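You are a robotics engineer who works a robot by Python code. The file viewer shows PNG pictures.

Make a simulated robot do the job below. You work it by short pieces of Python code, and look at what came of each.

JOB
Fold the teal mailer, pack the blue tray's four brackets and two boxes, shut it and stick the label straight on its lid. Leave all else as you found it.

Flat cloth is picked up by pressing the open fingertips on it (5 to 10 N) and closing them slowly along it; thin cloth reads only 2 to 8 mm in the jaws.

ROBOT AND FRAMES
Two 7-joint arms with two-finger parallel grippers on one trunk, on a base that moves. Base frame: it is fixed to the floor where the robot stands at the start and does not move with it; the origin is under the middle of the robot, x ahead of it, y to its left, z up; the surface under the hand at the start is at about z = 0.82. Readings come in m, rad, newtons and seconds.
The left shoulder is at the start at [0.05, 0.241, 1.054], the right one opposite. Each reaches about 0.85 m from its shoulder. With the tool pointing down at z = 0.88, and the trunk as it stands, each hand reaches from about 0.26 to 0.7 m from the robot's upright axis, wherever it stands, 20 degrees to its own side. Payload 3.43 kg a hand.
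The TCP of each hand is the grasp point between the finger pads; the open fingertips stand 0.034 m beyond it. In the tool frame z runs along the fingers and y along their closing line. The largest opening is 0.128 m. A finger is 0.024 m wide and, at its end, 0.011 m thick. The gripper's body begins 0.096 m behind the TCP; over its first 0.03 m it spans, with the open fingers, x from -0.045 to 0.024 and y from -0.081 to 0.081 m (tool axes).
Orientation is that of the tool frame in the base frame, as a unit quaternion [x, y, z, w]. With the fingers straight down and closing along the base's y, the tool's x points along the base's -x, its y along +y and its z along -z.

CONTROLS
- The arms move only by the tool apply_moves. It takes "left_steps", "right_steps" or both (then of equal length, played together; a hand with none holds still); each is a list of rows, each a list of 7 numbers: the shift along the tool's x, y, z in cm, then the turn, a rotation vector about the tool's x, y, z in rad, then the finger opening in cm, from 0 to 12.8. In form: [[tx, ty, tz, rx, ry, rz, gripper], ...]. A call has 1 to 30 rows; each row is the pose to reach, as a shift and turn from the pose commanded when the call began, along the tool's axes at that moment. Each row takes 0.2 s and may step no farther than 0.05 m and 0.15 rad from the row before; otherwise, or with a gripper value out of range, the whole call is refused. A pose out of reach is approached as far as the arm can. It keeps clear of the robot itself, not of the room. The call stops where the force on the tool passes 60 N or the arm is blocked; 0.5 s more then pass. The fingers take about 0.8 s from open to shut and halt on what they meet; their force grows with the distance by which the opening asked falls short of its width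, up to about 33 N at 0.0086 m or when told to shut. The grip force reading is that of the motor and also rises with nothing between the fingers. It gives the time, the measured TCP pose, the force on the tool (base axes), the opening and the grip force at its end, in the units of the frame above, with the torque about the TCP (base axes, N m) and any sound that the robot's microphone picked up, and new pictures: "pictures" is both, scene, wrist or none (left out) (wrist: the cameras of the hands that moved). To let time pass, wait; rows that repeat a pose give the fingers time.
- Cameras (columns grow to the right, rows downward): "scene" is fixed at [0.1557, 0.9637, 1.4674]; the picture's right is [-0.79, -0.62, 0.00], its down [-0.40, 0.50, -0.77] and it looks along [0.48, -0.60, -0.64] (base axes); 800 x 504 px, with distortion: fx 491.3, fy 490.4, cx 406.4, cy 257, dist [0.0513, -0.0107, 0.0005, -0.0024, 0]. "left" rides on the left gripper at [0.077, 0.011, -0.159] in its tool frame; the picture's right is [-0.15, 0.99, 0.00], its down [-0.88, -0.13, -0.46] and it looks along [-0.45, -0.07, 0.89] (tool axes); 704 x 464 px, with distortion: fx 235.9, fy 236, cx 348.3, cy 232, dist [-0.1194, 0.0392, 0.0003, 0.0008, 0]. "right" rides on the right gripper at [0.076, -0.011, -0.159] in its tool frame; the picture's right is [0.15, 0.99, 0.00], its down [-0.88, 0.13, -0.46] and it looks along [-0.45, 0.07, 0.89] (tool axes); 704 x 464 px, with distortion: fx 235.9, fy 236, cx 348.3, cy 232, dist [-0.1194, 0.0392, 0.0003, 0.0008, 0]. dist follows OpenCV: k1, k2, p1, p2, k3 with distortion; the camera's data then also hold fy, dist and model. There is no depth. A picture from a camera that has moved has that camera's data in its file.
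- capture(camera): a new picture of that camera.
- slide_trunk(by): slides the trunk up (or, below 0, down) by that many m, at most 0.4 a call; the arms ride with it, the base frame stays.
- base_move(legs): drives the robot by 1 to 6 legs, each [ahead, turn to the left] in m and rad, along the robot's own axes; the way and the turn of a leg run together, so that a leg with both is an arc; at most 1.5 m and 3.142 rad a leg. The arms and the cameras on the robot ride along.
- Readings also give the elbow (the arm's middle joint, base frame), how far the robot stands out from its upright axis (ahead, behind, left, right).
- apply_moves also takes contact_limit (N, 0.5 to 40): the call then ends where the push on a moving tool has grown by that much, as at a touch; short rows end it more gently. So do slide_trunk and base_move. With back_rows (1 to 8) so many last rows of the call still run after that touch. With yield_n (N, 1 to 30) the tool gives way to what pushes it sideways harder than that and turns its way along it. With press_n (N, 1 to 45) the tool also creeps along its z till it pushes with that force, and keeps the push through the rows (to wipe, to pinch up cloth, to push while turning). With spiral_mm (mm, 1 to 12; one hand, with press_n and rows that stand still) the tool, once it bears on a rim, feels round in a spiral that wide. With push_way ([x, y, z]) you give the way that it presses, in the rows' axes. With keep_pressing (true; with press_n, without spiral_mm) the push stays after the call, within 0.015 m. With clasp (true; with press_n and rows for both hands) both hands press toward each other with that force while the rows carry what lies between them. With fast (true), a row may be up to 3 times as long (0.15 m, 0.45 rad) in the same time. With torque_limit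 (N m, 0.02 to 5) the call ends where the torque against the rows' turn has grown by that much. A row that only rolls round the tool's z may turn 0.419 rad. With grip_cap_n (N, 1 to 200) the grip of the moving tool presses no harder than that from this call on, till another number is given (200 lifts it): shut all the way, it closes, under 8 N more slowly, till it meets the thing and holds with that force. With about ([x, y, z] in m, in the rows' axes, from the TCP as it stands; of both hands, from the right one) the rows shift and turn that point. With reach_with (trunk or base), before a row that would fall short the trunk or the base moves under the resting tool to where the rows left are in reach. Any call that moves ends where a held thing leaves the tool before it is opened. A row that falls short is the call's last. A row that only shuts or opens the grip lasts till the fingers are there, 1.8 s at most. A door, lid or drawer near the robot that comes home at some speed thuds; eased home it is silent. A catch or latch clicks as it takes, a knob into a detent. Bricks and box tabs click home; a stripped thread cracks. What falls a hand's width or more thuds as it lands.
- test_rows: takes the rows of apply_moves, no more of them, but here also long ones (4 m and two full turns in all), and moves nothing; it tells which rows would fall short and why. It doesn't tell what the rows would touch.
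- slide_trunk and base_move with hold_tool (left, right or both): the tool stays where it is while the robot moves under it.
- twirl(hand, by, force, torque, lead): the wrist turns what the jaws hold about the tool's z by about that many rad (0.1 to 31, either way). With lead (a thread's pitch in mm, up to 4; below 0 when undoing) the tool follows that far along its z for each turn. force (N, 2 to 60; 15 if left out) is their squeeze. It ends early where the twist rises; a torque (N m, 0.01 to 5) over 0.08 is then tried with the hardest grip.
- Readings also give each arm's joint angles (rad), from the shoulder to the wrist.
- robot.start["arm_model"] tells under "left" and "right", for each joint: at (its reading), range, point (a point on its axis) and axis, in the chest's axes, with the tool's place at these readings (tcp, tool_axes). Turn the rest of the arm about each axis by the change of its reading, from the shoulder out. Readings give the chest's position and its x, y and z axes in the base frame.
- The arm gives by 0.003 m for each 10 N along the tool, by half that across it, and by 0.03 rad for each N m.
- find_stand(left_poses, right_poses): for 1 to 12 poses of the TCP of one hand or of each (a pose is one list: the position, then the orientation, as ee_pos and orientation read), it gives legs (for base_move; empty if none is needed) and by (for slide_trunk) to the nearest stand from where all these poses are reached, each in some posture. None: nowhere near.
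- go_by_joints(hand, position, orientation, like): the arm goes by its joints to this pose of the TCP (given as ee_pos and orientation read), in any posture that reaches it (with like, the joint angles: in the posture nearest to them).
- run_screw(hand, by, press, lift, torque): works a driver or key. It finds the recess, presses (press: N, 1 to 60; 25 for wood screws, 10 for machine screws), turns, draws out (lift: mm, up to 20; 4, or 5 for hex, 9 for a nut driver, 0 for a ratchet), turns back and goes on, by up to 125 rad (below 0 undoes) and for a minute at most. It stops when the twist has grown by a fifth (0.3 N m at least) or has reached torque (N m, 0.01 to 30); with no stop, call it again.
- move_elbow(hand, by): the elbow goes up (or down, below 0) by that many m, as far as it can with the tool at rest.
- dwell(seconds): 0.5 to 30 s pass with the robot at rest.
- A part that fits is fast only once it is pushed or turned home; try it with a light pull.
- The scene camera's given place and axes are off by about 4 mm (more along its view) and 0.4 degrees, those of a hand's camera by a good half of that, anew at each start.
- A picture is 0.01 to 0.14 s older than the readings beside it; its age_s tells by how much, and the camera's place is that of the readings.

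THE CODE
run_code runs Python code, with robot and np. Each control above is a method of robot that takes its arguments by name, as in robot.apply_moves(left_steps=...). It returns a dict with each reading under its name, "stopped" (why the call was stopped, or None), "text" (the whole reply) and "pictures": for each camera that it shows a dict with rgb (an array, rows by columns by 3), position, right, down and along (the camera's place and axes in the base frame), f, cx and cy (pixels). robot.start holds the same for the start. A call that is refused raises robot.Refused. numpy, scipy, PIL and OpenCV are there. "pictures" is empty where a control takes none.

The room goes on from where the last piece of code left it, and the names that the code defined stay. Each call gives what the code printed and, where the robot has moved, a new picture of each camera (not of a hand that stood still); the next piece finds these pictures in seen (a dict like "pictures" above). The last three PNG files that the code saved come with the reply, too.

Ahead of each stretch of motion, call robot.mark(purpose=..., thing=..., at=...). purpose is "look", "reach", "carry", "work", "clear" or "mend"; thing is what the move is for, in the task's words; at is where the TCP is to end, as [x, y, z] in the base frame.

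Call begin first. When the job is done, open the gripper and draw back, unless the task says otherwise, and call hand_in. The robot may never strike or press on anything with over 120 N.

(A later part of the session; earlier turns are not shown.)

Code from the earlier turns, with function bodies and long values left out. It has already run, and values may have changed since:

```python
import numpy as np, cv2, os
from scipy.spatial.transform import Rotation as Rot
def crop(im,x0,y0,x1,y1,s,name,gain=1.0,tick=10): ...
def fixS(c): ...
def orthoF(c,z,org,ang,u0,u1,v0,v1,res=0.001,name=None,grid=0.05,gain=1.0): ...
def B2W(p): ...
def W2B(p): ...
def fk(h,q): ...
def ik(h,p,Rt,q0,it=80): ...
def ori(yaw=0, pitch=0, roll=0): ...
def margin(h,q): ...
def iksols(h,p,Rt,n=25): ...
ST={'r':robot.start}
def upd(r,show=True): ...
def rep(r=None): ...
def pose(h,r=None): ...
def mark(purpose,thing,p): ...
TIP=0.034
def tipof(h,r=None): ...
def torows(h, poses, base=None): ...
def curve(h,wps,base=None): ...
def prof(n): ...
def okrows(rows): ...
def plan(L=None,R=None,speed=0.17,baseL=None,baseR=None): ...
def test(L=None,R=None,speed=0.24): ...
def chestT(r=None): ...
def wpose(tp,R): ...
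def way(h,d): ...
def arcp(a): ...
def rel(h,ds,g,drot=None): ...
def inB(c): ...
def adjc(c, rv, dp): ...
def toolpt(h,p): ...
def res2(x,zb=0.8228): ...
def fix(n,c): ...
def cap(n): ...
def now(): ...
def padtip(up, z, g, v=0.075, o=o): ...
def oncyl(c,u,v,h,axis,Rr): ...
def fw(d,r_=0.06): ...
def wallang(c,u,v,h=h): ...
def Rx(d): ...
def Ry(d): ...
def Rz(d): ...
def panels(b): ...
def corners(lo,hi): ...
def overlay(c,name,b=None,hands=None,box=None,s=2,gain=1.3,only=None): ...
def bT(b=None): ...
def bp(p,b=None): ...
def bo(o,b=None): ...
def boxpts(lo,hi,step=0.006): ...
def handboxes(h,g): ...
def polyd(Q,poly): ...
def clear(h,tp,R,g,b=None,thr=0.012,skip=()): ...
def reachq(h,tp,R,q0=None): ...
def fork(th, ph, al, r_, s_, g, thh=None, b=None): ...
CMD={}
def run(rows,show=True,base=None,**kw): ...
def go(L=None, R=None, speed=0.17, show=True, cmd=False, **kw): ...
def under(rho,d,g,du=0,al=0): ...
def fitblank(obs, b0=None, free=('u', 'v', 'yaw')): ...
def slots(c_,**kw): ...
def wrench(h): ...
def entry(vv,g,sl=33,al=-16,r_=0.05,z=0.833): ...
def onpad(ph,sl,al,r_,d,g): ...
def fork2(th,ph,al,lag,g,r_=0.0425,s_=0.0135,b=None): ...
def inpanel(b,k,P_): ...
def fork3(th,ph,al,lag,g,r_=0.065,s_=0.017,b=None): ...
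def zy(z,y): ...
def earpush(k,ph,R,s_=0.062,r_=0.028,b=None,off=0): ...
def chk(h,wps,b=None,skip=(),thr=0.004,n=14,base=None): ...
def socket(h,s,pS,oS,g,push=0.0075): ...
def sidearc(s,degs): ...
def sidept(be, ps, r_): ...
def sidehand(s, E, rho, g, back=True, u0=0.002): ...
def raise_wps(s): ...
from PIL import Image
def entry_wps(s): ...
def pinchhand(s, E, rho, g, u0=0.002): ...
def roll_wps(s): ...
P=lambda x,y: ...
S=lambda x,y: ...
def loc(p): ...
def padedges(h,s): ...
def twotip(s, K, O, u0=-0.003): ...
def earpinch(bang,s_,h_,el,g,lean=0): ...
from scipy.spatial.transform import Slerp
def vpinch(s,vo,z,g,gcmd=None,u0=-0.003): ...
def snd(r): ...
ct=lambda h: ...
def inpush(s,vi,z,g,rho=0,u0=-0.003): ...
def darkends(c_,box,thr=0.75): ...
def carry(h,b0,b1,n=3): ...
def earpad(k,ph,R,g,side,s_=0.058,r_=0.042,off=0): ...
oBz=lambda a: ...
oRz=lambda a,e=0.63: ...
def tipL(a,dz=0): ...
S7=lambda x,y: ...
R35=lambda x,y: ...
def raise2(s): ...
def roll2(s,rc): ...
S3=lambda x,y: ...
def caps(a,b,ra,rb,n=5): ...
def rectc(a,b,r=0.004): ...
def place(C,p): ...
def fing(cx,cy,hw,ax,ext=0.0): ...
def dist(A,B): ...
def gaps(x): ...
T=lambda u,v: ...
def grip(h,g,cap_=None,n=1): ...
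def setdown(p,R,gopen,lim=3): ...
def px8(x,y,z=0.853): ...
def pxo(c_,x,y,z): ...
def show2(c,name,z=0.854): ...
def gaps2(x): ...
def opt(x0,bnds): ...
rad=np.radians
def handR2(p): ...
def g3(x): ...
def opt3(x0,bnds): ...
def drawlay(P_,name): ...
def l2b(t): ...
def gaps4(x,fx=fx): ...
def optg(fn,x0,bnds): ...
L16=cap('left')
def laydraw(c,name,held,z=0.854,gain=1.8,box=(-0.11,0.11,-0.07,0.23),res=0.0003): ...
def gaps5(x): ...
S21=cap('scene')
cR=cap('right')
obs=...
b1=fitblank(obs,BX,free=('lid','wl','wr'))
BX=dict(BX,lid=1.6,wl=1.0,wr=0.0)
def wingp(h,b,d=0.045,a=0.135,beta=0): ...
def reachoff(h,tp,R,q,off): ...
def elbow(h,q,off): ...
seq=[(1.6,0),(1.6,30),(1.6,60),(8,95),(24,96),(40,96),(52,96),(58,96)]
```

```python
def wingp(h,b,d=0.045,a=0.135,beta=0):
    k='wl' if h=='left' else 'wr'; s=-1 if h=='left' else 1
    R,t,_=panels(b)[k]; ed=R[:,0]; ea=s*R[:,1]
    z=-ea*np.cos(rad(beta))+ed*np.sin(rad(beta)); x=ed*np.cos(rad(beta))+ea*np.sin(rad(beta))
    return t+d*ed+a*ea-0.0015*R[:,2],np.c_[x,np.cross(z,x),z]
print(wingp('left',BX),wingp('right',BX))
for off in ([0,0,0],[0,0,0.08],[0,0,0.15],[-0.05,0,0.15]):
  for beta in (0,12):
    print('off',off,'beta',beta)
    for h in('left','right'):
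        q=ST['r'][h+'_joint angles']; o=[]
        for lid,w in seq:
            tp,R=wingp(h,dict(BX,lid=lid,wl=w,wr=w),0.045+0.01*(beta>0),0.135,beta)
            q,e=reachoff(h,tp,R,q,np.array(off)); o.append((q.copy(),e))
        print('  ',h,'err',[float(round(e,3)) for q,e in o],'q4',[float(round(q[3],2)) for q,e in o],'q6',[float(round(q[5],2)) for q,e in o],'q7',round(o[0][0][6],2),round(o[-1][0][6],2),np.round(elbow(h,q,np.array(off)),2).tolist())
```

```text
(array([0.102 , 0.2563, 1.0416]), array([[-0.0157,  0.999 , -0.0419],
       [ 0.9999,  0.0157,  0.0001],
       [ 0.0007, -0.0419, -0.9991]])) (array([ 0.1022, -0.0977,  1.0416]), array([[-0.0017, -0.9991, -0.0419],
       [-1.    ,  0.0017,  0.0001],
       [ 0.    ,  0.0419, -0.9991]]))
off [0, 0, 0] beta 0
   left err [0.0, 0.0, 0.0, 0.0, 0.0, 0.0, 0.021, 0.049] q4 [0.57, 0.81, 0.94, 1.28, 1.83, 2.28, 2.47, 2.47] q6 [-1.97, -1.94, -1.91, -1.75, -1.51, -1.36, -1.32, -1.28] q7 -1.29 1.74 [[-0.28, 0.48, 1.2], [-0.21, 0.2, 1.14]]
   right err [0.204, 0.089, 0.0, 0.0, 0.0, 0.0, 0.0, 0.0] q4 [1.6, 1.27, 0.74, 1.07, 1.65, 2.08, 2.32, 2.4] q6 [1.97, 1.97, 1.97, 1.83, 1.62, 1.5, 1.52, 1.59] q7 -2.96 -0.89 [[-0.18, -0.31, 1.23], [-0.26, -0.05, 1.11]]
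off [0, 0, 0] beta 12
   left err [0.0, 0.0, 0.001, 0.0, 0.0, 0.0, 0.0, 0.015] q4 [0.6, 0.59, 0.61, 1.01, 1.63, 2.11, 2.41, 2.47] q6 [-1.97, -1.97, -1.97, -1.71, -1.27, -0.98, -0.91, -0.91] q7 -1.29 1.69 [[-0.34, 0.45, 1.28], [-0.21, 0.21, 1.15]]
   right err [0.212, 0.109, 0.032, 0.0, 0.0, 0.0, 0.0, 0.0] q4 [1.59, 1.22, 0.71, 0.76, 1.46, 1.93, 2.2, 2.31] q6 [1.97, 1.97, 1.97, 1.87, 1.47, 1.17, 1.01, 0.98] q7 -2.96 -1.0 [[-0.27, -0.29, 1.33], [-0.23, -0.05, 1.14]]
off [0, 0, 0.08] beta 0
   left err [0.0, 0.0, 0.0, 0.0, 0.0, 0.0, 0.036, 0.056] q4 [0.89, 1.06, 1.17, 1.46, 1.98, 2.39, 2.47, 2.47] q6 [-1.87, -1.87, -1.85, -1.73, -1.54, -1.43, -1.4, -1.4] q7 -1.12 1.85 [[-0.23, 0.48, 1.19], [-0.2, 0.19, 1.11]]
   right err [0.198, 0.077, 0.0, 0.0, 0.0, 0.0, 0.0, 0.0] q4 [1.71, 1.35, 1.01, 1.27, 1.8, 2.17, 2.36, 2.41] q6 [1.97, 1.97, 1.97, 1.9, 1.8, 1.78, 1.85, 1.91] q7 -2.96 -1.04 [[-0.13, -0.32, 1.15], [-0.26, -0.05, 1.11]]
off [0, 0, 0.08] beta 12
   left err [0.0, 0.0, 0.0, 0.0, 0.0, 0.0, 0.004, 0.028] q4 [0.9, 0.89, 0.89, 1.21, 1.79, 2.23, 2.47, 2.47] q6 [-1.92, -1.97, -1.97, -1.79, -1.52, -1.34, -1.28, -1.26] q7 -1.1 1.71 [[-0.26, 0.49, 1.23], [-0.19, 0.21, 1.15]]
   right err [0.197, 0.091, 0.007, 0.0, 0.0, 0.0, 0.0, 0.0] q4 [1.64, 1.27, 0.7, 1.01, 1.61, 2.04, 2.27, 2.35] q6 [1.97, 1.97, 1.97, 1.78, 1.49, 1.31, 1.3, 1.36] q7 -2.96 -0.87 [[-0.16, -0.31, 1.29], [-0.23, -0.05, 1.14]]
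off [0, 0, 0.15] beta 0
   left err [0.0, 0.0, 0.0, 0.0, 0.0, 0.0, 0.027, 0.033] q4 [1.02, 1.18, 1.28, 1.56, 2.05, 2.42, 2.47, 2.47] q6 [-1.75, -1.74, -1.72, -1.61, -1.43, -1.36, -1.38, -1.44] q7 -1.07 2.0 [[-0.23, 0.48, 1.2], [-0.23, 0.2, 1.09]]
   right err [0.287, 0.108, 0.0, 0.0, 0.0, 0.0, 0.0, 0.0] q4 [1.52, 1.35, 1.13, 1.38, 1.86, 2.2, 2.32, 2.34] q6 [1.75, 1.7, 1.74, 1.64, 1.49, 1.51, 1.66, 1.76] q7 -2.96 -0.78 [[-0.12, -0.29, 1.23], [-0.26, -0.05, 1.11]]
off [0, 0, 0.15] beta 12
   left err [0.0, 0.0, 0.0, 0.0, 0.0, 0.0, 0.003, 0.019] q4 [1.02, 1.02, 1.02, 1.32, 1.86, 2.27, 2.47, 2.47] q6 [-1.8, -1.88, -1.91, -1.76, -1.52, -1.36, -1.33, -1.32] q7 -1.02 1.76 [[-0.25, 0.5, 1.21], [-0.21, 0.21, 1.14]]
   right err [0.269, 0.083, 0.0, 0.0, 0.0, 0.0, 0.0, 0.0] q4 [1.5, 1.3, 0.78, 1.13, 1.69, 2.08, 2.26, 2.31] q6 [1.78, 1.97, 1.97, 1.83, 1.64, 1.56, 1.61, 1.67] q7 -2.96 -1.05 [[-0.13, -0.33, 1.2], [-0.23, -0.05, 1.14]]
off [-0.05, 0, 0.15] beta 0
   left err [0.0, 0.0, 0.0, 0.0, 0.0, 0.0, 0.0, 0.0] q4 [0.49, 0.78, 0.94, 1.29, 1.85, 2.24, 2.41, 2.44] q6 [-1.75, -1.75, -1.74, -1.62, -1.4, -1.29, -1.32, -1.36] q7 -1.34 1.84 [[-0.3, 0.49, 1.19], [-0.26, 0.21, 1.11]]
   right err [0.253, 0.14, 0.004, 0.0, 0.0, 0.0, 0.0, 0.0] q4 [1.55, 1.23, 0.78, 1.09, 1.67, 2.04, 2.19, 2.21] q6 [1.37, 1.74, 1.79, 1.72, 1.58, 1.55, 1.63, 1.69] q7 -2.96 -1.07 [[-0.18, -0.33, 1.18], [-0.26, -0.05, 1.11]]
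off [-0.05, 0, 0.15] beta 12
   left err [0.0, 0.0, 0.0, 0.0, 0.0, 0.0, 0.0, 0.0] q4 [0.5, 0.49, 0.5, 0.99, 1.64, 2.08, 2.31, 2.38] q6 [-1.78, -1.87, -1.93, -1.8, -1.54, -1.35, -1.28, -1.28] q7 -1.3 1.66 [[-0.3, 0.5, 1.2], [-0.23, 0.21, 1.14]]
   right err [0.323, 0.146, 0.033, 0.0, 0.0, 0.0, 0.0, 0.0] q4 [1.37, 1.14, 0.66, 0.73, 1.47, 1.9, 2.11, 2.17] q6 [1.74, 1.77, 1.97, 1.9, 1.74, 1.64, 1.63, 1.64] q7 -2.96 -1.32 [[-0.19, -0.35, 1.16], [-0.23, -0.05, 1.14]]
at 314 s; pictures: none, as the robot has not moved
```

```python
def wingp(h,b,d=0.045,a=0.135,beta=0):
    k='wl' if h=='left' else 'wr'; s=-1 if h=='left' else 1
    R,t,_=panels(b)[k]; ed=R[:,0]; ea=s*R[:,1]
    z=-ea*np.cos(rad(beta))+ed*np.sin(rad(beta)); x=ed*np.cos(rad(beta))+ea*np.sin(rad(beta))
    if h=='right': x=-x
    return t+d*ed+a*ea-0.0015*R[:,2],np.c_[x,np.cross(z,x),z]
def tuckp(b,d=0.046,y=-0.111):
    R,t,_=panels(b)['tuck']; z=R[:,1]; x=-R[:,0]
    return t+d*R[:,0]+y*R[:,1]-0.0015*R[:,2],np.c_[x,np.cross(z,x),z]
def track(h,poses,off,q=None,n=6):
    q=np.array(ST['r'][h+'_joint angles']) if q is None else q; o=[]
    prev=(tipof(h)+off,pose(h)[1])
    for tp,R in poses:
        sl=Slerp([0,1],Rot.from_matrix([prev[1],R])); em=0
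        for a in np.linspace(0,1,n+1)[1:]:
            q,e=reachoff(h,prev[0]+(tp-prev[0])*a,sl(a).as_matrix(),q,np.array(off)); em=max(em,e)
        prev=(tp,R); print('  ',h,np.round(tp,3),'e',round(em,3),np.round(q,2),np.round(elbow(h,q,np.array(off)),2).tolist())
    return q
off=np.array([0,0,0.15])
seq=[(1.6,0),(1.6,48),(1.6,96),(24,96),(40,96),(49,96)]
for beta in (6,):
    PL=[wingp('left',dict(BX,lid=l,wl=w,wr=w),0.05,0.135,beta) for l,w in seq]
    PR=[wingp('right',dict(BX,lid=l,wl=w,wr=w),0.05,0.135,0) for l,w in seq]
    track('left',[(PL[0][0]+[0,0,0.05],PL[0][1])]+PL,off)
    PT=[tuckp(dict(BX,lid=l,tuck=t_)) for l,t_ in ((49,0),(52,50),(60,100),(70,100),(76,97))]
    track('right',[(PR[0][0]+[0,0,0.05],PR[0][1])]+PR+[(PT[0][0]+[0,-0.04,0],PT[0][1])]+PT,off)
for l,t_ in ((60,96),(60,100),(60,103),(70,100),(74,98),(77,97)):
  for d in (0.042,0.05):
    b=dict(BX,lid=l,tuck=t_,wl=91,wr=91); tp,R=tuckp(b,d)
    Rt,tt,_=panels(b)['tuck']; E=tt+0.078*Rt[:,0]-0.003*Rt[:,2]
    print(l,t_,d,'edge outer',np.round(loc(E),4),clear('right',tp,R,0.003,b,0.008,skip=('tuck',)))
```

```text
left [0.103 0.261 1.092] e 0.0 [ 1.86  0.44 -1.63  0.94  1.67 -1.86 -1.09] [[-0.15, 0.36, 1.3], [0.11, 0.23, 1.36]]
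   left [0.103 0.261 1.042] e 0.0 [ 1.78  0.48 -1.65  1.02  1.65 -1.77 -1.04] [[-0.15, 0.37, 1.27], [0.11, 0.23, 1.31]]
   left [0.065 0.246 1.043] e 0.0 [ 1.79  0.52 -1.65  1.14  1.74 -1.82 -0.12] [[-0.16, 0.38, 1.27], [0.1, 0.23, 1.31]]
   left [0.051 0.208 1.044] e 0.0 [ 1.8   0.51 -1.66  1.18  1.84 -1.78  0.78] [[-0.16, 0.38, 1.28], [0.09, 0.21, 1.31]]
   left [0.003 0.208 1.017] e 0.0 [ 1.83  0.86 -1.68  1.96  1.55 -1.47  1.19] [[-0.22, 0.47, 1.27], [-0.06, 0.21, 1.28]]
   left [-0.024  0.208  0.987] e 0.0 [ 1.77  1.01 -1.76  2.35  1.11 -1.36  1.5 ] [[-0.25, 0.5, 1.25], [-0.16, 0.21, 1.22]]
   left [-0.035  0.208  0.967] e 0.007 [ 1.68  1.03 -1.86  2.47  0.77 -1.35  1.67] [[-0.25, 0.5, 1.23], [-0.2, 0.21, 1.18]]
   right [ 0.102 -0.103  1.092] e 0.0 [ 1.96  0.14 -1.9   0.8  -1.08  1.69 -0.94] [[-0.14, -0.26, 1.33], [0.11, -0.1, 1.36]]
   right [ 0.102 -0.103  1.042] e 0.0 [ 1.9   0.17 -1.92  0.9  -1.11  1.59 -0.9 ] [[-0.13, -0.27, 1.31], [0.11, -0.1, 1.31]]
   right [ 0.065 -0.087  1.043] e 0.0 [ 2.    0.22 -2.    1.14 -1.03  1.5   0.06] [[-0.15, -0.29, 1.33], [0.08, -0.09, 1.31]]
   right [ 0.051 -0.049  1.044] e 0.0 [ 2.06  0.12 -2.09  1.14 -0.91  1.44  0.94] [[-0.15, -0.26, 1.35], [0.06, -0.05, 1.31]]
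   right [ 0.002 -0.049  1.017] e 0.0 [ 2.33  0.21 -2.24  1.88 -1.29  0.93  1.55] [[-0.2, -0.29, 1.42], [-0.09, -0.05, 1.27]]
   right [-0.025 -0.049  0.987] e 0.0 [ 2.43  0.03 -2.35  2.21 -1.88  0.82  2.31] [[-0.21, -0.23, 1.44], [-0.18, -0.05, 1.21]]
   right [-0.036 -0.049  0.967] e 0.0 [ 2.34 -0.09 -2.36  2.31 -2.18  1.04  2.69] [[-0.2, -0.2, 1.42], [-0.23, -0.05, 1.16]]
   right [-0.064 -0.071  1.068] e 0.0 [ 1.32  1.14 -1.74  1.82  0.09  0.9   0.32] [[-0.29, -0.51, 1.18], [-0.06, -0.34, 1.07]]
   right [-0.064 -0.031  1.068] e 0.0 [ 1.31  1.06 -1.73  1.86  0.11  0.78  0.31] [[-0.27, -0.5, 1.17], [-0.06, -0.3, 1.07]]
   right [-0.084 -0.031  1.022] e 0.0 [ 1.02  1.07 -1.53  1.85 -0.03  0.78 -0.63] [[-0.28, -0.5, 1.13], [-0.08, -0.3, 1.02]]
   right [-0.074 -0.031  0.966] e 0.0 [ 0.76  0.95 -1.3   1.68 -0.2   0.87 -1.61] [[-0.29, -0.48, 1.08], [-0.07, -0.3, 0.97]]
   right [-0.082 -0.031  0.936] e 0.0 [ 0.67  0.92 -1.27  1.62 -0.23  0.9  -1.83] [[-0.3, -0.47, 1.06], [-0.08, -0.3, 0.94]]
   right [-0.086 -0.031  0.918] e 0.0 [ 0.63  0.89 -1.26  1.58 -0.24  0.92 -1.92] [[-0.3, -0.47, 1.05], [-0.09, -0.3, 0.92]]
60 96 0.042 edge outer [-0.0921 -0.      0.117 ] [('tip+1', 'wr', 2), ('fin+1', 'wr', 2)]
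60 96 0.05 edge outer [-0.0921 -0.      0.117 ] [('tip+1', 'wr', 4), ('fin+1', 'wr', 3)]
60 100 0.042 edge outer [-0.0873 -0.      0.1144] [('tip+1', 'wr', 0), ('fin+1', 'wr', 2)]
60 100 0.05 edge outer [-0.0873 -0.      0.1144] [('tip+1', 'wr', 1), ('fin+1', 'wr', 3)]
60 103 0.042 edge outer [-0.0836 -0.      0.1127] [('tip+1', 'wr', 0), ('fin+1', 'wr', 2)]
60 103 0.05 edge outer [-0.0836 -0.      0.1127] [('tip+1', 'wr', 0), ('fin+1', 'wr', 3)]
70 100 0.042 edge outer [-0.0899 -0.      0.0821] [('tip+1', 'wr', 0), ('fin+1', 'wr', 2)]
70 100 0.05 edge outer [-0.0899 -0.      0.0821] [('tip+1', 'wr', 1), ('tip+1', 'str', 7), ('fin+1', 'wr', 3), ('fin+1', 'str', 6)]
74 98 0.042 edge outer [-0.0919  0.      0.0697] [('tip+1', 'wr', 1), ('tip+1', 'str', 3), ('tip+1', 'tr', 6), ('fin+1', 'fr', 7), ('fin+1', 'wr', 2), ('fin+1', 'sr', 5), ('fin+1', 'str', 2), ('fin+1', 'tr', 5), ('tip-1', 'str', 6), ('fin-1', 'str', 6)]
74 98 0.05 edge outer [-0.0919  0.      0.0697] [('tip+1', 'fr', 4), ('tip+1', 'wr', 2), ('tip+1', 'sr', 6), ('tip+1', 'str', 0), ('tip+1', 'tr', 1), ('fin+1', 'fr', 0), ('fin+1', 'wr', 3), ('fin+1', 'sr', 0), ('fin+1', 'str', 0), ('fin+1', 'tr', 1), ('tip-1', 'f', 5), ('tip-1', 'fr', 6), ('tip-1', 'sr', 6), ('tip-1', 'str', 0), ('tip-1', 'tr', 2), ('fin-1', 'f', 5), ('fin-1', 'fr', 4), ('fin-1', 'sr', 1), ('fin-1', 'str', 0), ('fin-1', 'tr', 2)]
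77 97 0.042 edge outer [-0.0923  0.      0.0601] [('tip+1', 'fr', 4), ('tip+1', 'wr', 1), ('tip+1', 'sr', 6), ('tip+1', 'str', 0), ('tip+1', 'tr', 1), ('fin+1', 'fr', 0), ('fin+1', 'wr', 2), ('fin+1', 'sr', 0), ('fin+1', 'str', 0), ('fin+1', 'tr', 1), ('tip-1', 'f', 3), ('tip-1', 'fr', 4), ('tip-1', 'sr', 6), ('tip-1', 'str', 0), ('tip-1', 'tr', 1), ('fin-1', 'f', 3), ('fin-1', 'fr', 3), ('fin-1', 'sr', 0), ('fin-1', 'str', 0), ('fin-1', 'tr', 2)]
77 97 0.05 edge outer [-0.0923  0.      0.0601] [('tip+1', 'fr', 4), ('tip+1', 'wr', 3), ('tip+1', 'sr', 6), ('tip+1', 'str', 0), ('tip+1', 'tr', 1), ('fin+1', 'fr', 0), ('fin+1', 'wr', 3), ('fin+1', 'sr', 0), ('fin+1', 'str', 0), ('fin+1', 'tr', 1), ('tip-1', 'f', 1), ('tip-1', 'fr', 4), ('tip-1', 'sr', 6), ('tip-1', 'str', 1), ('tip-1', 'tr', 1), ('fin-1', 'f', 1), ('fin-1', 'fr', 0), ('fin-1', 'sr', 0), ('fin-1', 'str', 1), ('fin-1', 'tr', 2)]
at 314 s; pictures: none, as the robot has not moved
```

```python
mark('clear','orange bracket',tipof('left')+[0,0,0.15+TIP])
grip('left',0.033)
r=upd(robot.slide_trunk(by=0.15)); CMD['left']=None; CMD['right']=None
print(r['text'].split('trunk travel')[1])
S22=cap('scene'); L22=cap('left'); R22=cap('right')
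overlay(S22,'a.png',BX,box=(240,80,540,430),s=3,gain=1.4,only=('lid','wl','wr','tuck','b','sl','sr','f'))
overlay(L22,'b.png',BX,s=1.8,gain=1.5,only=('lid','wl','wr','tuck','b','stl','str','f'))
overlay(R22,'c.png',BX,s=1.8,gain=1.3,only=('lid','wl','wr','tuck','b','stl','str','f'))
```

```text
t 315.2 stopped: None
 l tcp[-0.0275  0.0462  0.861 ] tip[-0.0275  0.0463  0.827 ] z[ 0.     0.003 -1.   ] y[0.991 0.133 0.   ] F[ 0.7 -0.2 -0.6] gap 0.0334 gf 0.0 q[ 1.7   0.34 -1.62  1.62  1.69 -1.56 -0.16]
 r tcp[-0.0314 -0.2269  1.0189] tip[-0.0313 -0.2209  0.9854] z[ 0.003  0.176 -0.984] y[-0.002  0.984  0.176] F[0.5 0.3 0.6] gap 0.0 gf 26.0 q[ 2.07  0.88 -1.65  1.67 -1.1   1.71 -2.3 ]
 >> left joints allow a turn about the tool's z of: [2.793, -3.142]
t 317.6 stopped: None
 l tcp[-0.0262  0.0466  1.0114] tip[-0.0262  0.0467  0.9774] z[ 0.     0.003 -1.   ] y[0.991 0.133 0.   ] F[-0.  -0.9  0.4] gap 0.0334 gf 0.1 q[ 1.7   0.33 -1.63  1.62  1.69 -1.55 -0.16]
 r tcp[-0.0319 -0.2264  1.167 ] tip[-0.0318 -0.2204  1.1335] z[ 0.003  0.176 -0.984] y[-0.002  0.984  0.176] F[-0.6  0.  -0.4] gap 0.0 gf 26.2 q[ 2.06  0.89 -1.64  1.67 -1.1   1.71 -2.29]
 left (down, up): [-0.383, 0.018]
robot x, y, heading: [0.0402, 0.322, 0.22]
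stands out: [0.52, 0.28, 0.381, 0.533]
chest position: [0.039, 0.3218, 1.2136]
chest axes: [[0.9754, 0.2204, -0.0002], [-0.2204, 0.9754, 0.0], [0.0002, 0.0, 1.0]]
at 318 s; pictures: scene, right, left, a.png, b.png, c.png
```

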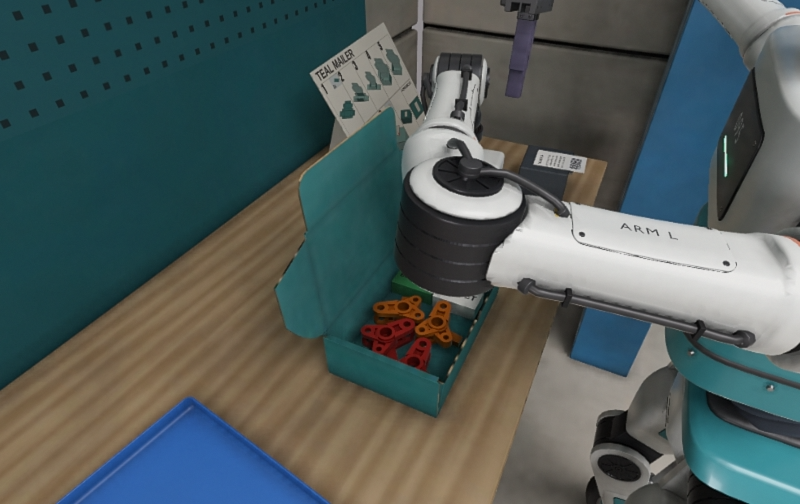

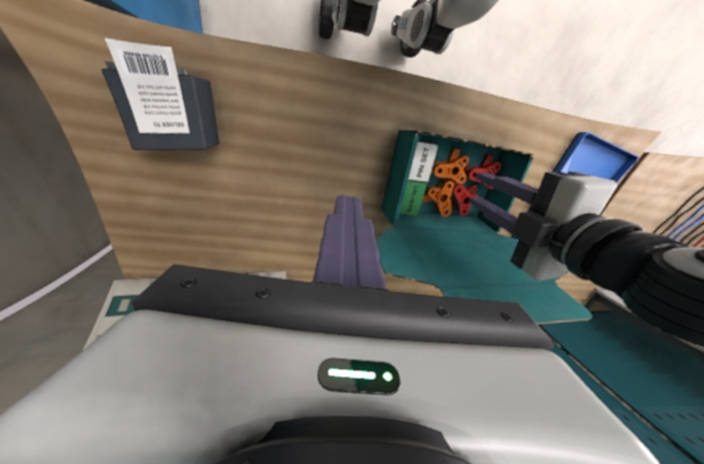

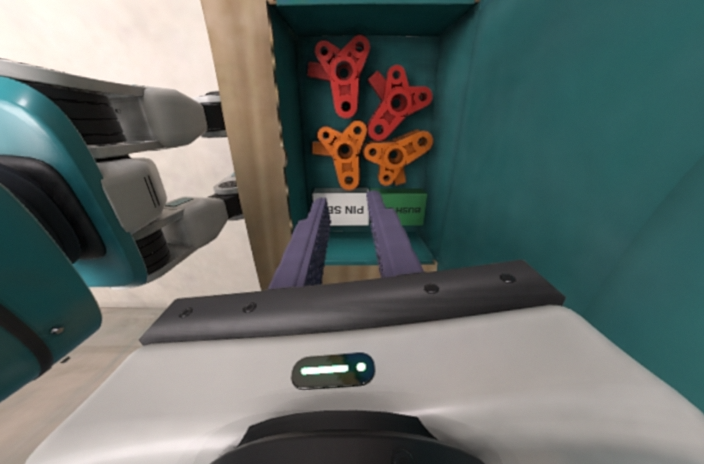

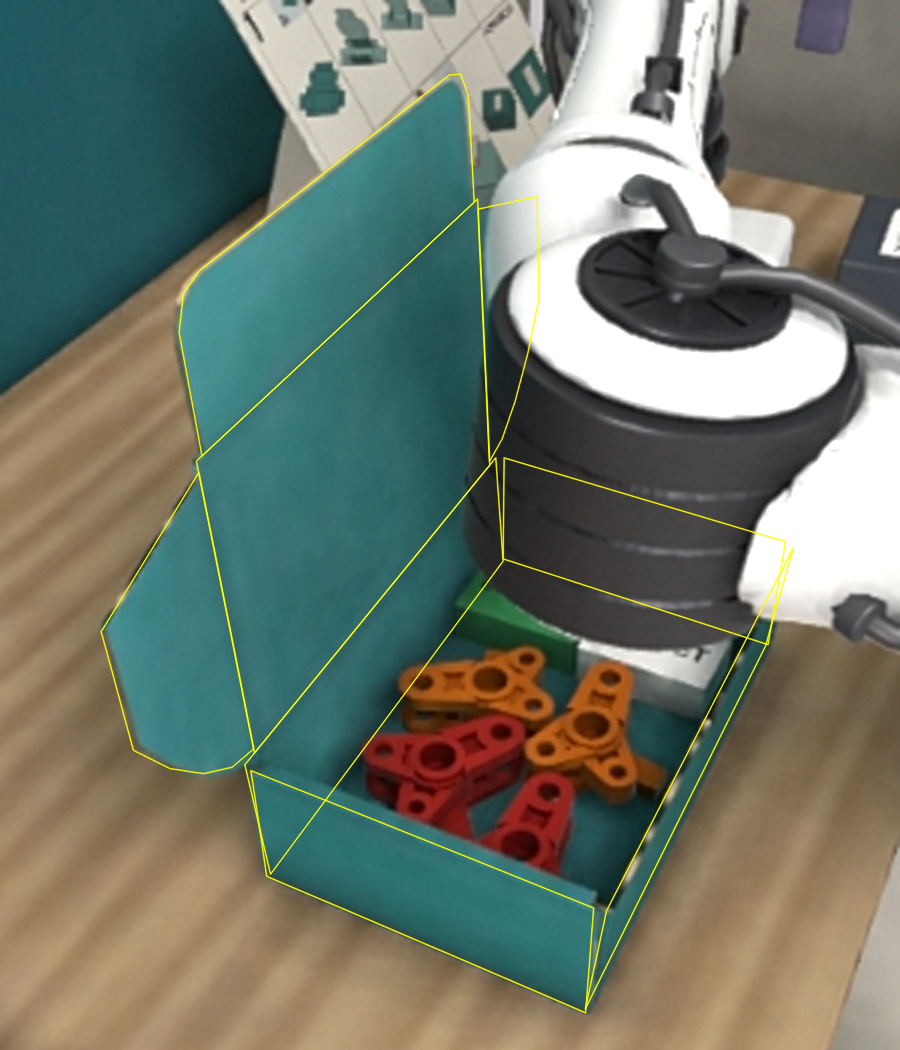

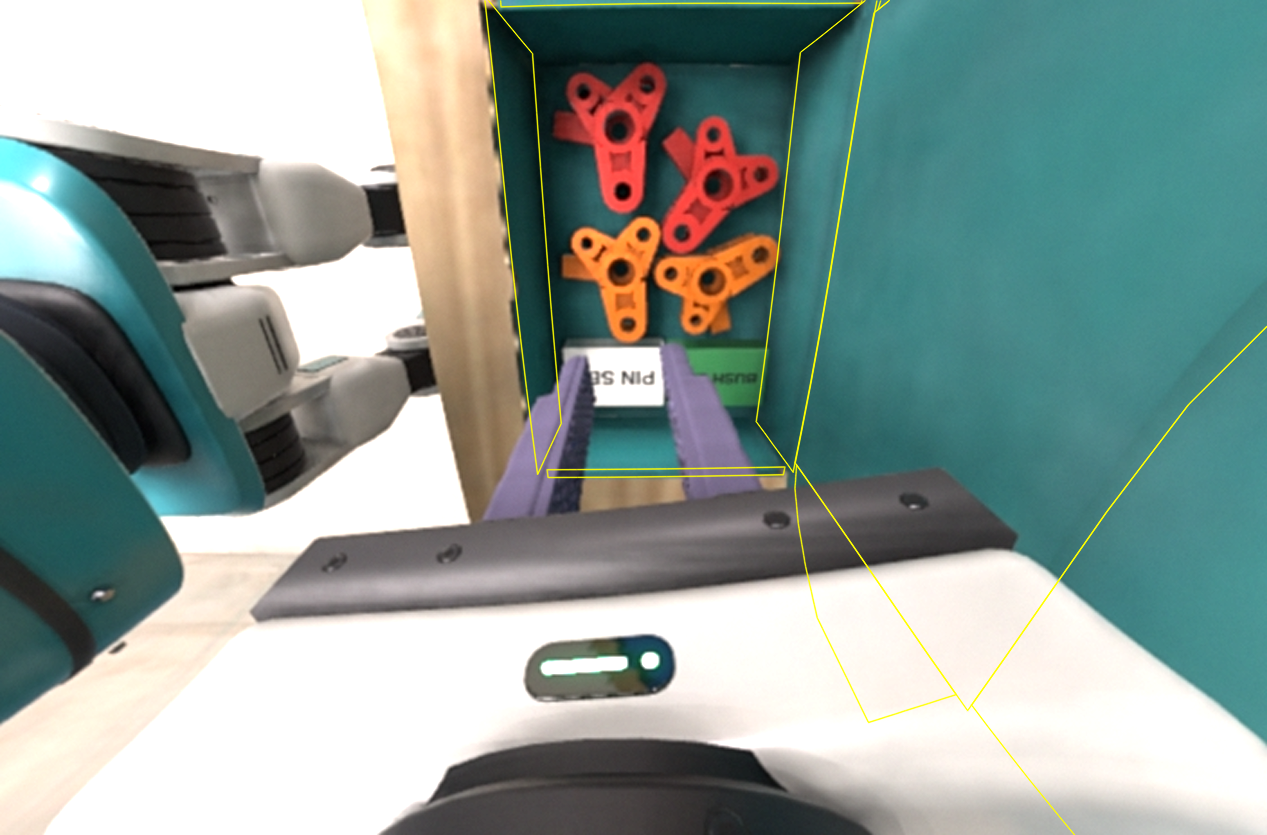

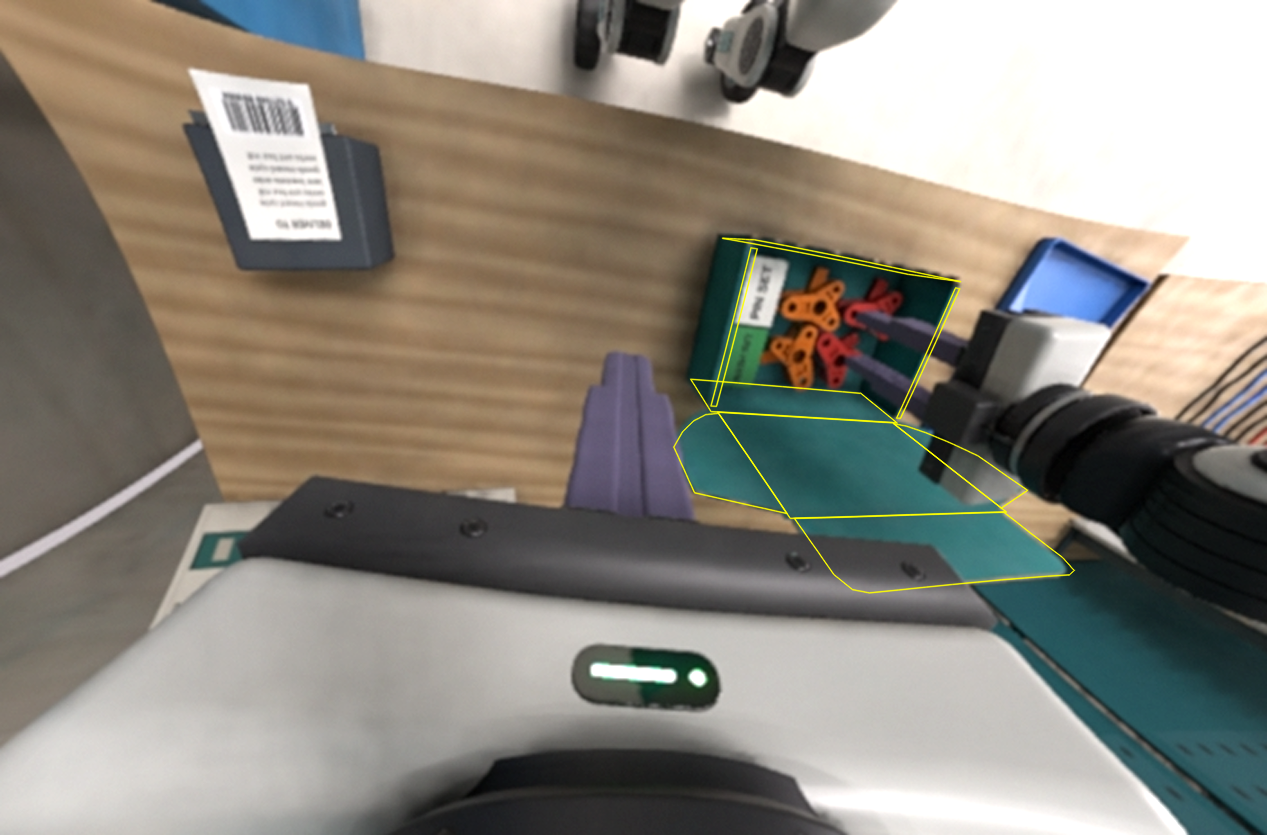

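```python
DW,AW=0.049,0.135
def WP(h,lid,w): return wingp(h,dict(BX,lid=lid,wl=w,wr=w),DW,AW,6 if h=='left' else 0)
pl,Rl=wingp('left',BX,DW,AW,6); pr,Rr=wingp('right',BX,DW,AW,0)
AL=[([-0.015,0.13,1.035],ori(-85,0,0),0.034),([0.035,0.235,1.085],Rl,0.034),(pl+[-0.004,-0.003,0.052],Rl,0.034),(pl,Rl,0.03)]
AR=[([0.0,-0.18,1.115],ori(-35,0,5),0.015),([0.06,-0.125,1.102],ori(-75,0,0),0.03),(pr+[-0.004,0,0.052],Rr,0.034),(pr,Rr,0.03)]
chk('left',AL,BX,thr=0.008,n=30); print('--'); chk('right',AR,BX,thr=0.008,n=30)
seq=[(1.6,24),(1.6,48),(1.6,72),(2,96),(14,96),(26,96),(38,96),(48,96)]
test(L=AL+[(*WP('left',l,w),0.0) for l,w in seq],R=AR+[(*WP('right',l,w),0.0) for l,w in seq])
```

```text
--
right hand would fall short: row 23, 24, 25, 26, 27, 28, 29, 30 (row 23: joint 7 at its end (1 is at the shoulder); short by 0.006 m and 2.251 rad; another posture of the arm reaches the last pose; with reach_with the robot looks for a place from which the rows are in reach)
at 318 s; pictures: scene
```

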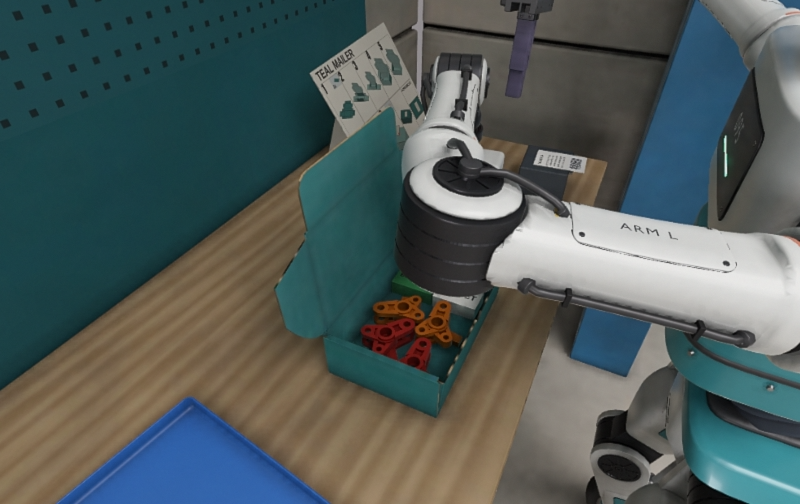

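```python
test(L=AL,R=AR)
mark('reach','lid wings of the mailer',pl-TIP*Rl[:,2])
r=go(L=AL[:-1],R=AR[:-1],speed=0.22)
S23=cap('scene'); L23=cap('left'); R23=cap('right')
overlay(L23,'b.png',BX,box=(200,60,520,300),s=4,gain=1.5,only=('lid','wl','wr','tuck','b','stl','str','f'))
overlay(R23,'c.png',BX,box=(200,0,520,300),s=4,gain=1.3,only=('lid','wl','wr','tuck','b','stl','str','f'))
test(L=AL[-1:]+[(*WP('left',l,w),0.0) for l,w in seq],R=AR[-1:]+[(*WP('right',l,w),0.0) for l,w in seq])
```

```text
every row is in reach
t 321.3 stopped: None
 l tcp[0.0981 0.2548 1.1261] tip[0.0967 0.2584 1.0923] z[-0.043  0.104 -0.994] y[ 0.999  0.011 -0.042] F[0.1 0.2 0.6] gap 0.0334 gf 0.1 q[ 1.87  0.45 -1.64  0.97  1.69 -1.86 -1.05]
 r tcp[ 0.0988 -0.1023  1.13  ] tip[ 0.0975 -0.1023  1.096 ] z[-0.04  -0.001 -0.999] y[ 0.999  0.    -0.04 ] F[-0.2 -0.3  0.3] gap 0.034 gf 0.0 q[ 1.96  0.15 -1.87  0.82 -1.1   1.71 -0.93]
 >> left joints allow a turn about the tool's z of: [1.92, -4.014] | right joints allow a turn about the tool's z of: [4.014, -2.094]
every row is in reach
at 321 s; pictures: scene, right, left, b.png, c.png
```

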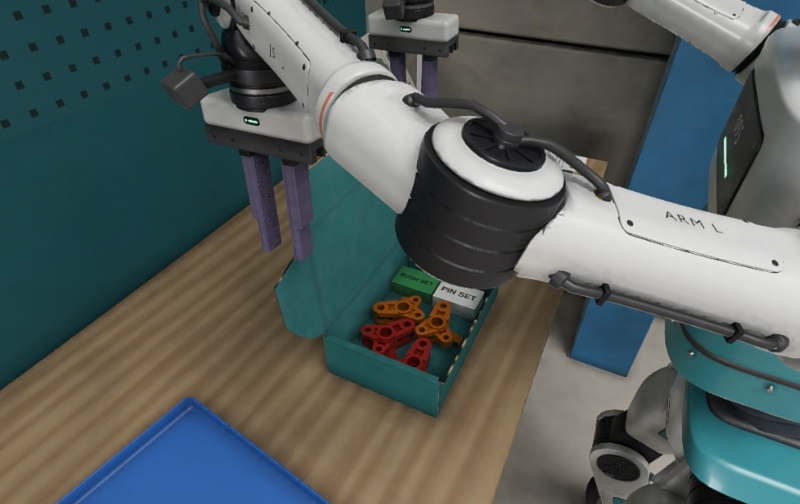

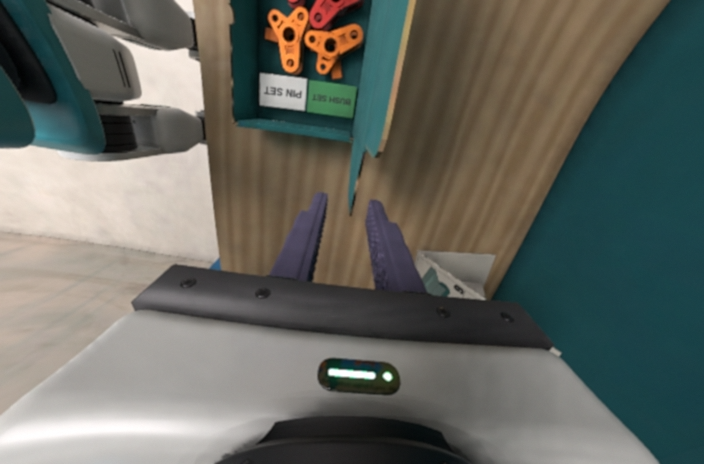

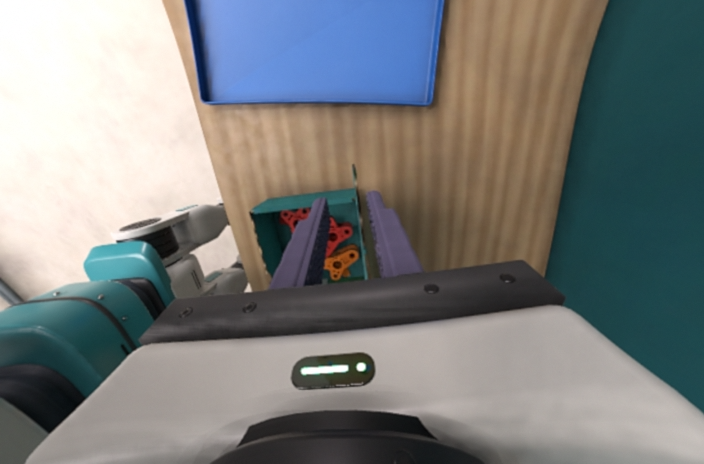

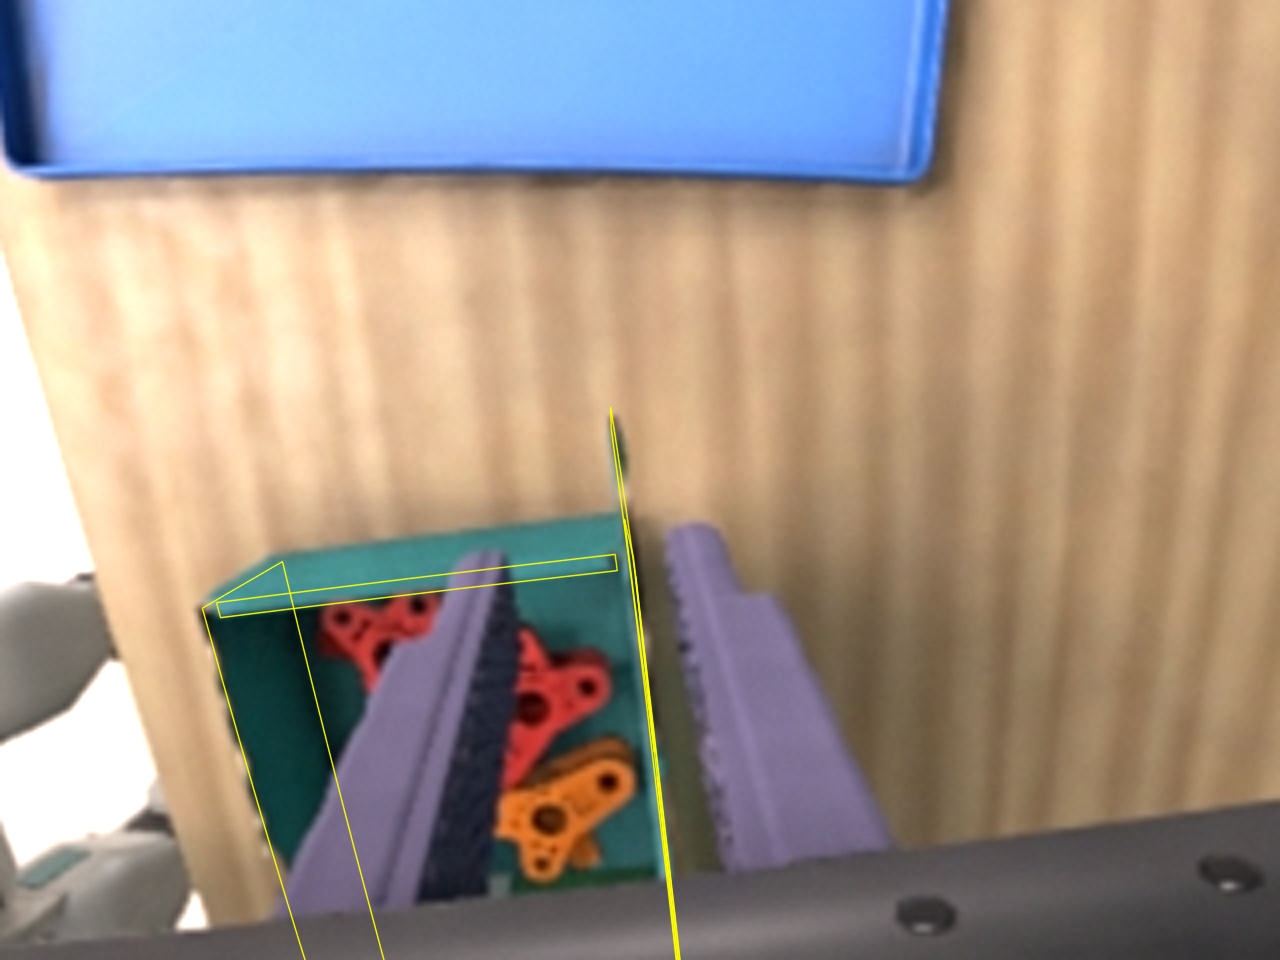

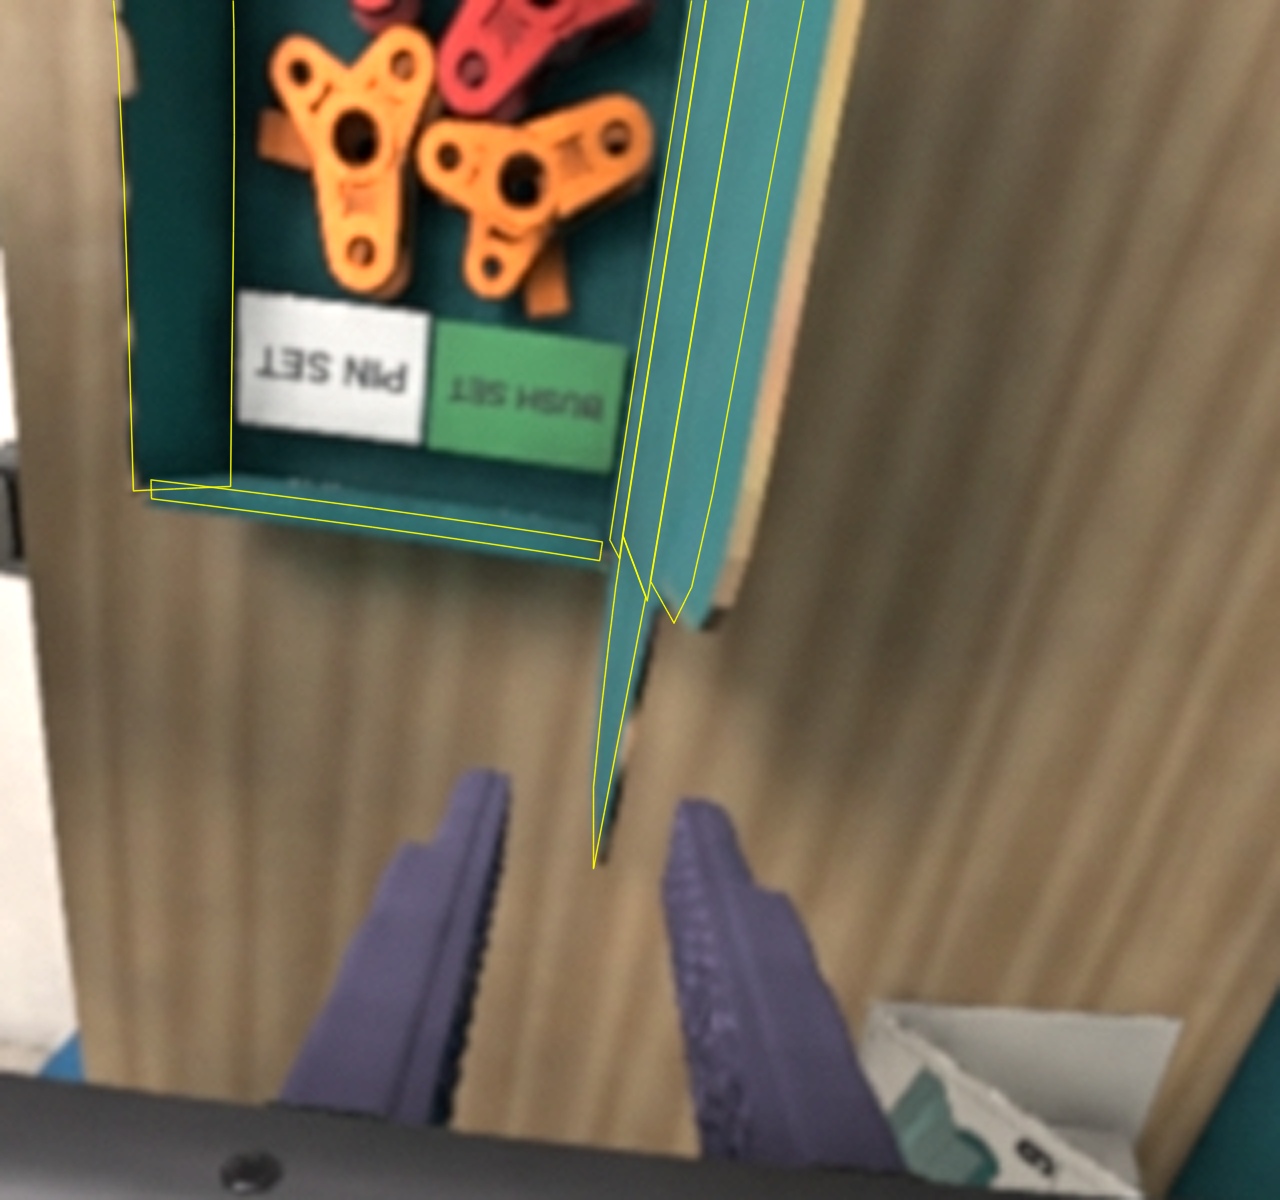

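```python
r=go(L=[(pl+[0.0008,0,0],Rl,0.022)],R=[(pr,Rr,0.022)],speed=0.1,cmd=True)
print(wrench('left'),wrench('right'))
if max(np.linalg.norm(wrench(h)[0]) for h in('left','right'))<3:
    r=run({h:[[0,0,0,0,0,0,0]] for h in('left','right')},grip_cap_n=24)
    print(wrench('left'),wrench('right'))
print(pl,pr)
```

```text
t 322.9 stopped: None
 l tcp[0.1047 0.2575 1.0754] tip[0.1032 0.261  1.0416] z[-0.043  0.104 -0.994] y[ 0.999  0.013 -0.042] F[ 0.  -0.3  0.5] gap 0.0265 gf 0.0 q[ 1.8   0.47 -1.68  1.01  1.68 -1.76 -1.03]
 r tcp[ 0.103  -0.1012  1.0759] tip[ 0.1016 -0.1012  1.0419] z[-0.042 -0.003 -0.999] y[ 0.999  0.003 -0.042] F[-0.  -0.5 -0.6] gap 0.022 gf 0.0 q[ 1.91  0.17 -1.92  0.89 -1.11  1.6  -0.91]
 >> left joints allow a turn about the tool's z of: [1.92, -4.014] | right joints allow a turn about the tool's z of: [4.014, -2.094]
(array([ 0.0322, -0.3146,  0.5   ]), array([ 0.0173, -0.0141,  0.01  ])) (array([-0.0113, -0.5098, -0.6   ]), array([-0.0065, -0.0293, -0.03  ]))
t 325.2 stopped: None
 l tcp[0.1042 0.2557 1.0752] tip[0.1025 0.2592 1.0414] z[-0.048  0.105 -0.993] y[ 0.999  0.009 -0.048] F[-0.9  1.   1.1] gap 0.0022 gf 19.8 q[ 1.8   0.47 -1.68  1.01  1.68 -1.77 -1.04]
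 r tcp[ 0.1028 -0.101   1.076 ] tip[ 0.1013 -0.101   1.042 ] z[-0.046 -0.001 -0.999] y[ 0.999  0.003 -0.046] F[0.5 0.5 0. ] gap 0.0019 gf 19.2 q[ 1.9   0.17 -1.92  0.88 -1.11  1.6  -0.91]
 >> left joints allow a turn about the tool's z of: [1.92, -4.014] | right joints allow a turn about the tool's z of: [4.014, -2.094]
(array([-0.8993,  1.0204,  1.1   ]), array([-0.0216,  0.0868, -0.04  ])) (array([0.5211, 0.4984, 0.    ]), array([0.0185, 0.0369, 0.02  ]))
[0.102  0.2603 1.0416] [ 0.1022 -0.1017  1.0416]
at 325 s; pictures: scene, right, left
```

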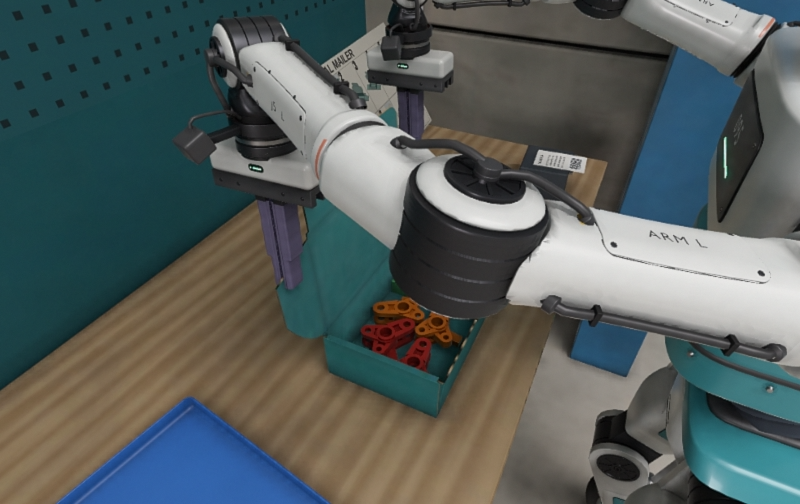

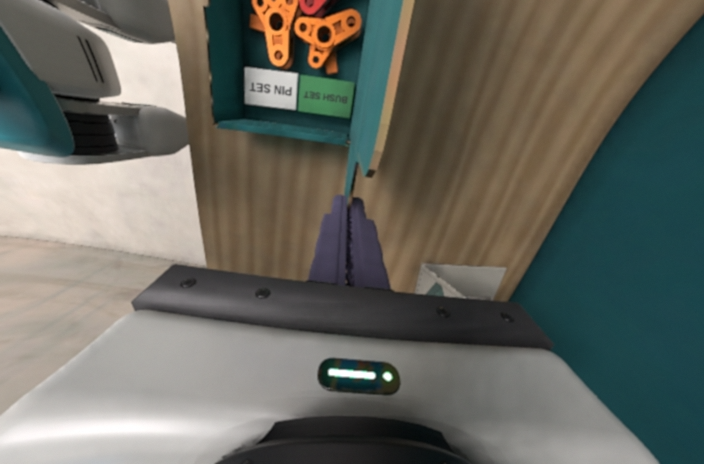

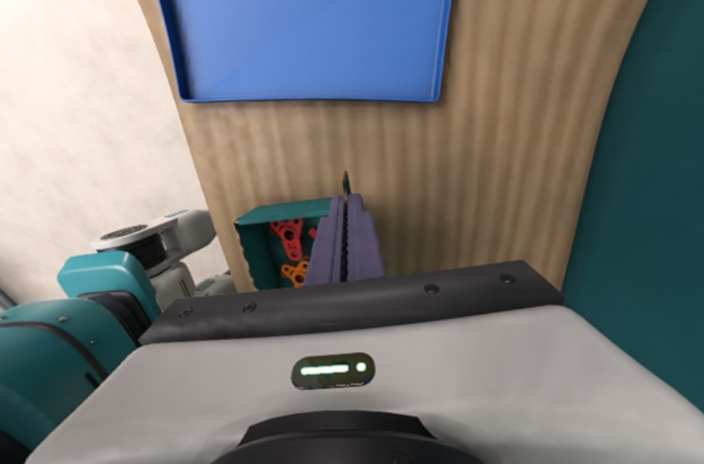

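```python
ws=[12,24,36,48,60,72,84,96]
mark('work','lid wings of the mailer',WP('left',1.6,96)[0]-TIP*WP('left',1.6,96)[1][:,2])
r=go(L=[(*WP('left',1.6,w),0.0) for w in ws],R=[(*WP('right',1.6,w),0.0) for w in ws],speed=0.15,cmd=True)
print(wrench('left'),wrench('right'))
print(WP('left',1.6,96)[0],WP('right',1.6,96)[0])
b=dict(BX,wl=96,wr=96)
S24=cap('scene'); L24=cap('left'); R24=cap('right')
overlay(L24,'b.png',b,box=(150,0,550,300),s=3,gain=1.5,only=('lid','wl','wr','tuck','b','stl','str','f'))
overlay(S24,'a.png',b,box=(240,80,540,430),s=3,gain=1.4,only=('lid','wl','wr','tuck','b','sl','sr','f'))
```

```text
t 329.2 stopped: None
 l tcp[0.057  0.2086 1.0765] tip[0.0521 0.2082 1.0429] z[-0.143 -0.013 -0.99 ] y[-0.096  0.995  0.001] F[ 1.9 -4.3 -0.3] gap 0.0024 gf 19.5 q[ 1.83  0.51 -1.7   1.17  1.88 -1.76  0.77]
 r tcp[ 0.0533 -0.0471  1.0784] tip[ 0.0518 -0.0471  1.0444] z[-0.044  0.001 -0.999] y[-0.101 -0.995  0.003] F[-1.6  3.3  1.8] gap 0.002 gf 20.3 q[ 2.06  0.12 -2.09  1.13 -0.9   1.44  0.93]
 >> left joints allow a turn about the tool's z of: [3.665, -2.269] | right joints allow a turn about the tool's z of: [2.269, -4.014]
(array([ 1.9048, -4.3188, -0.3   ]), array([ 0.0414,  0.1854, -0.28  ])) (array([-1.6129,  3.3314,  1.8   ]), array([ 0.0052, -0.2061,  0.27  ]))
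[0.0524 0.2078 1.0437] [ 0.0519 -0.049   1.0437]
at 329 s; pictures: scene, right, left, b.png, a.png
```

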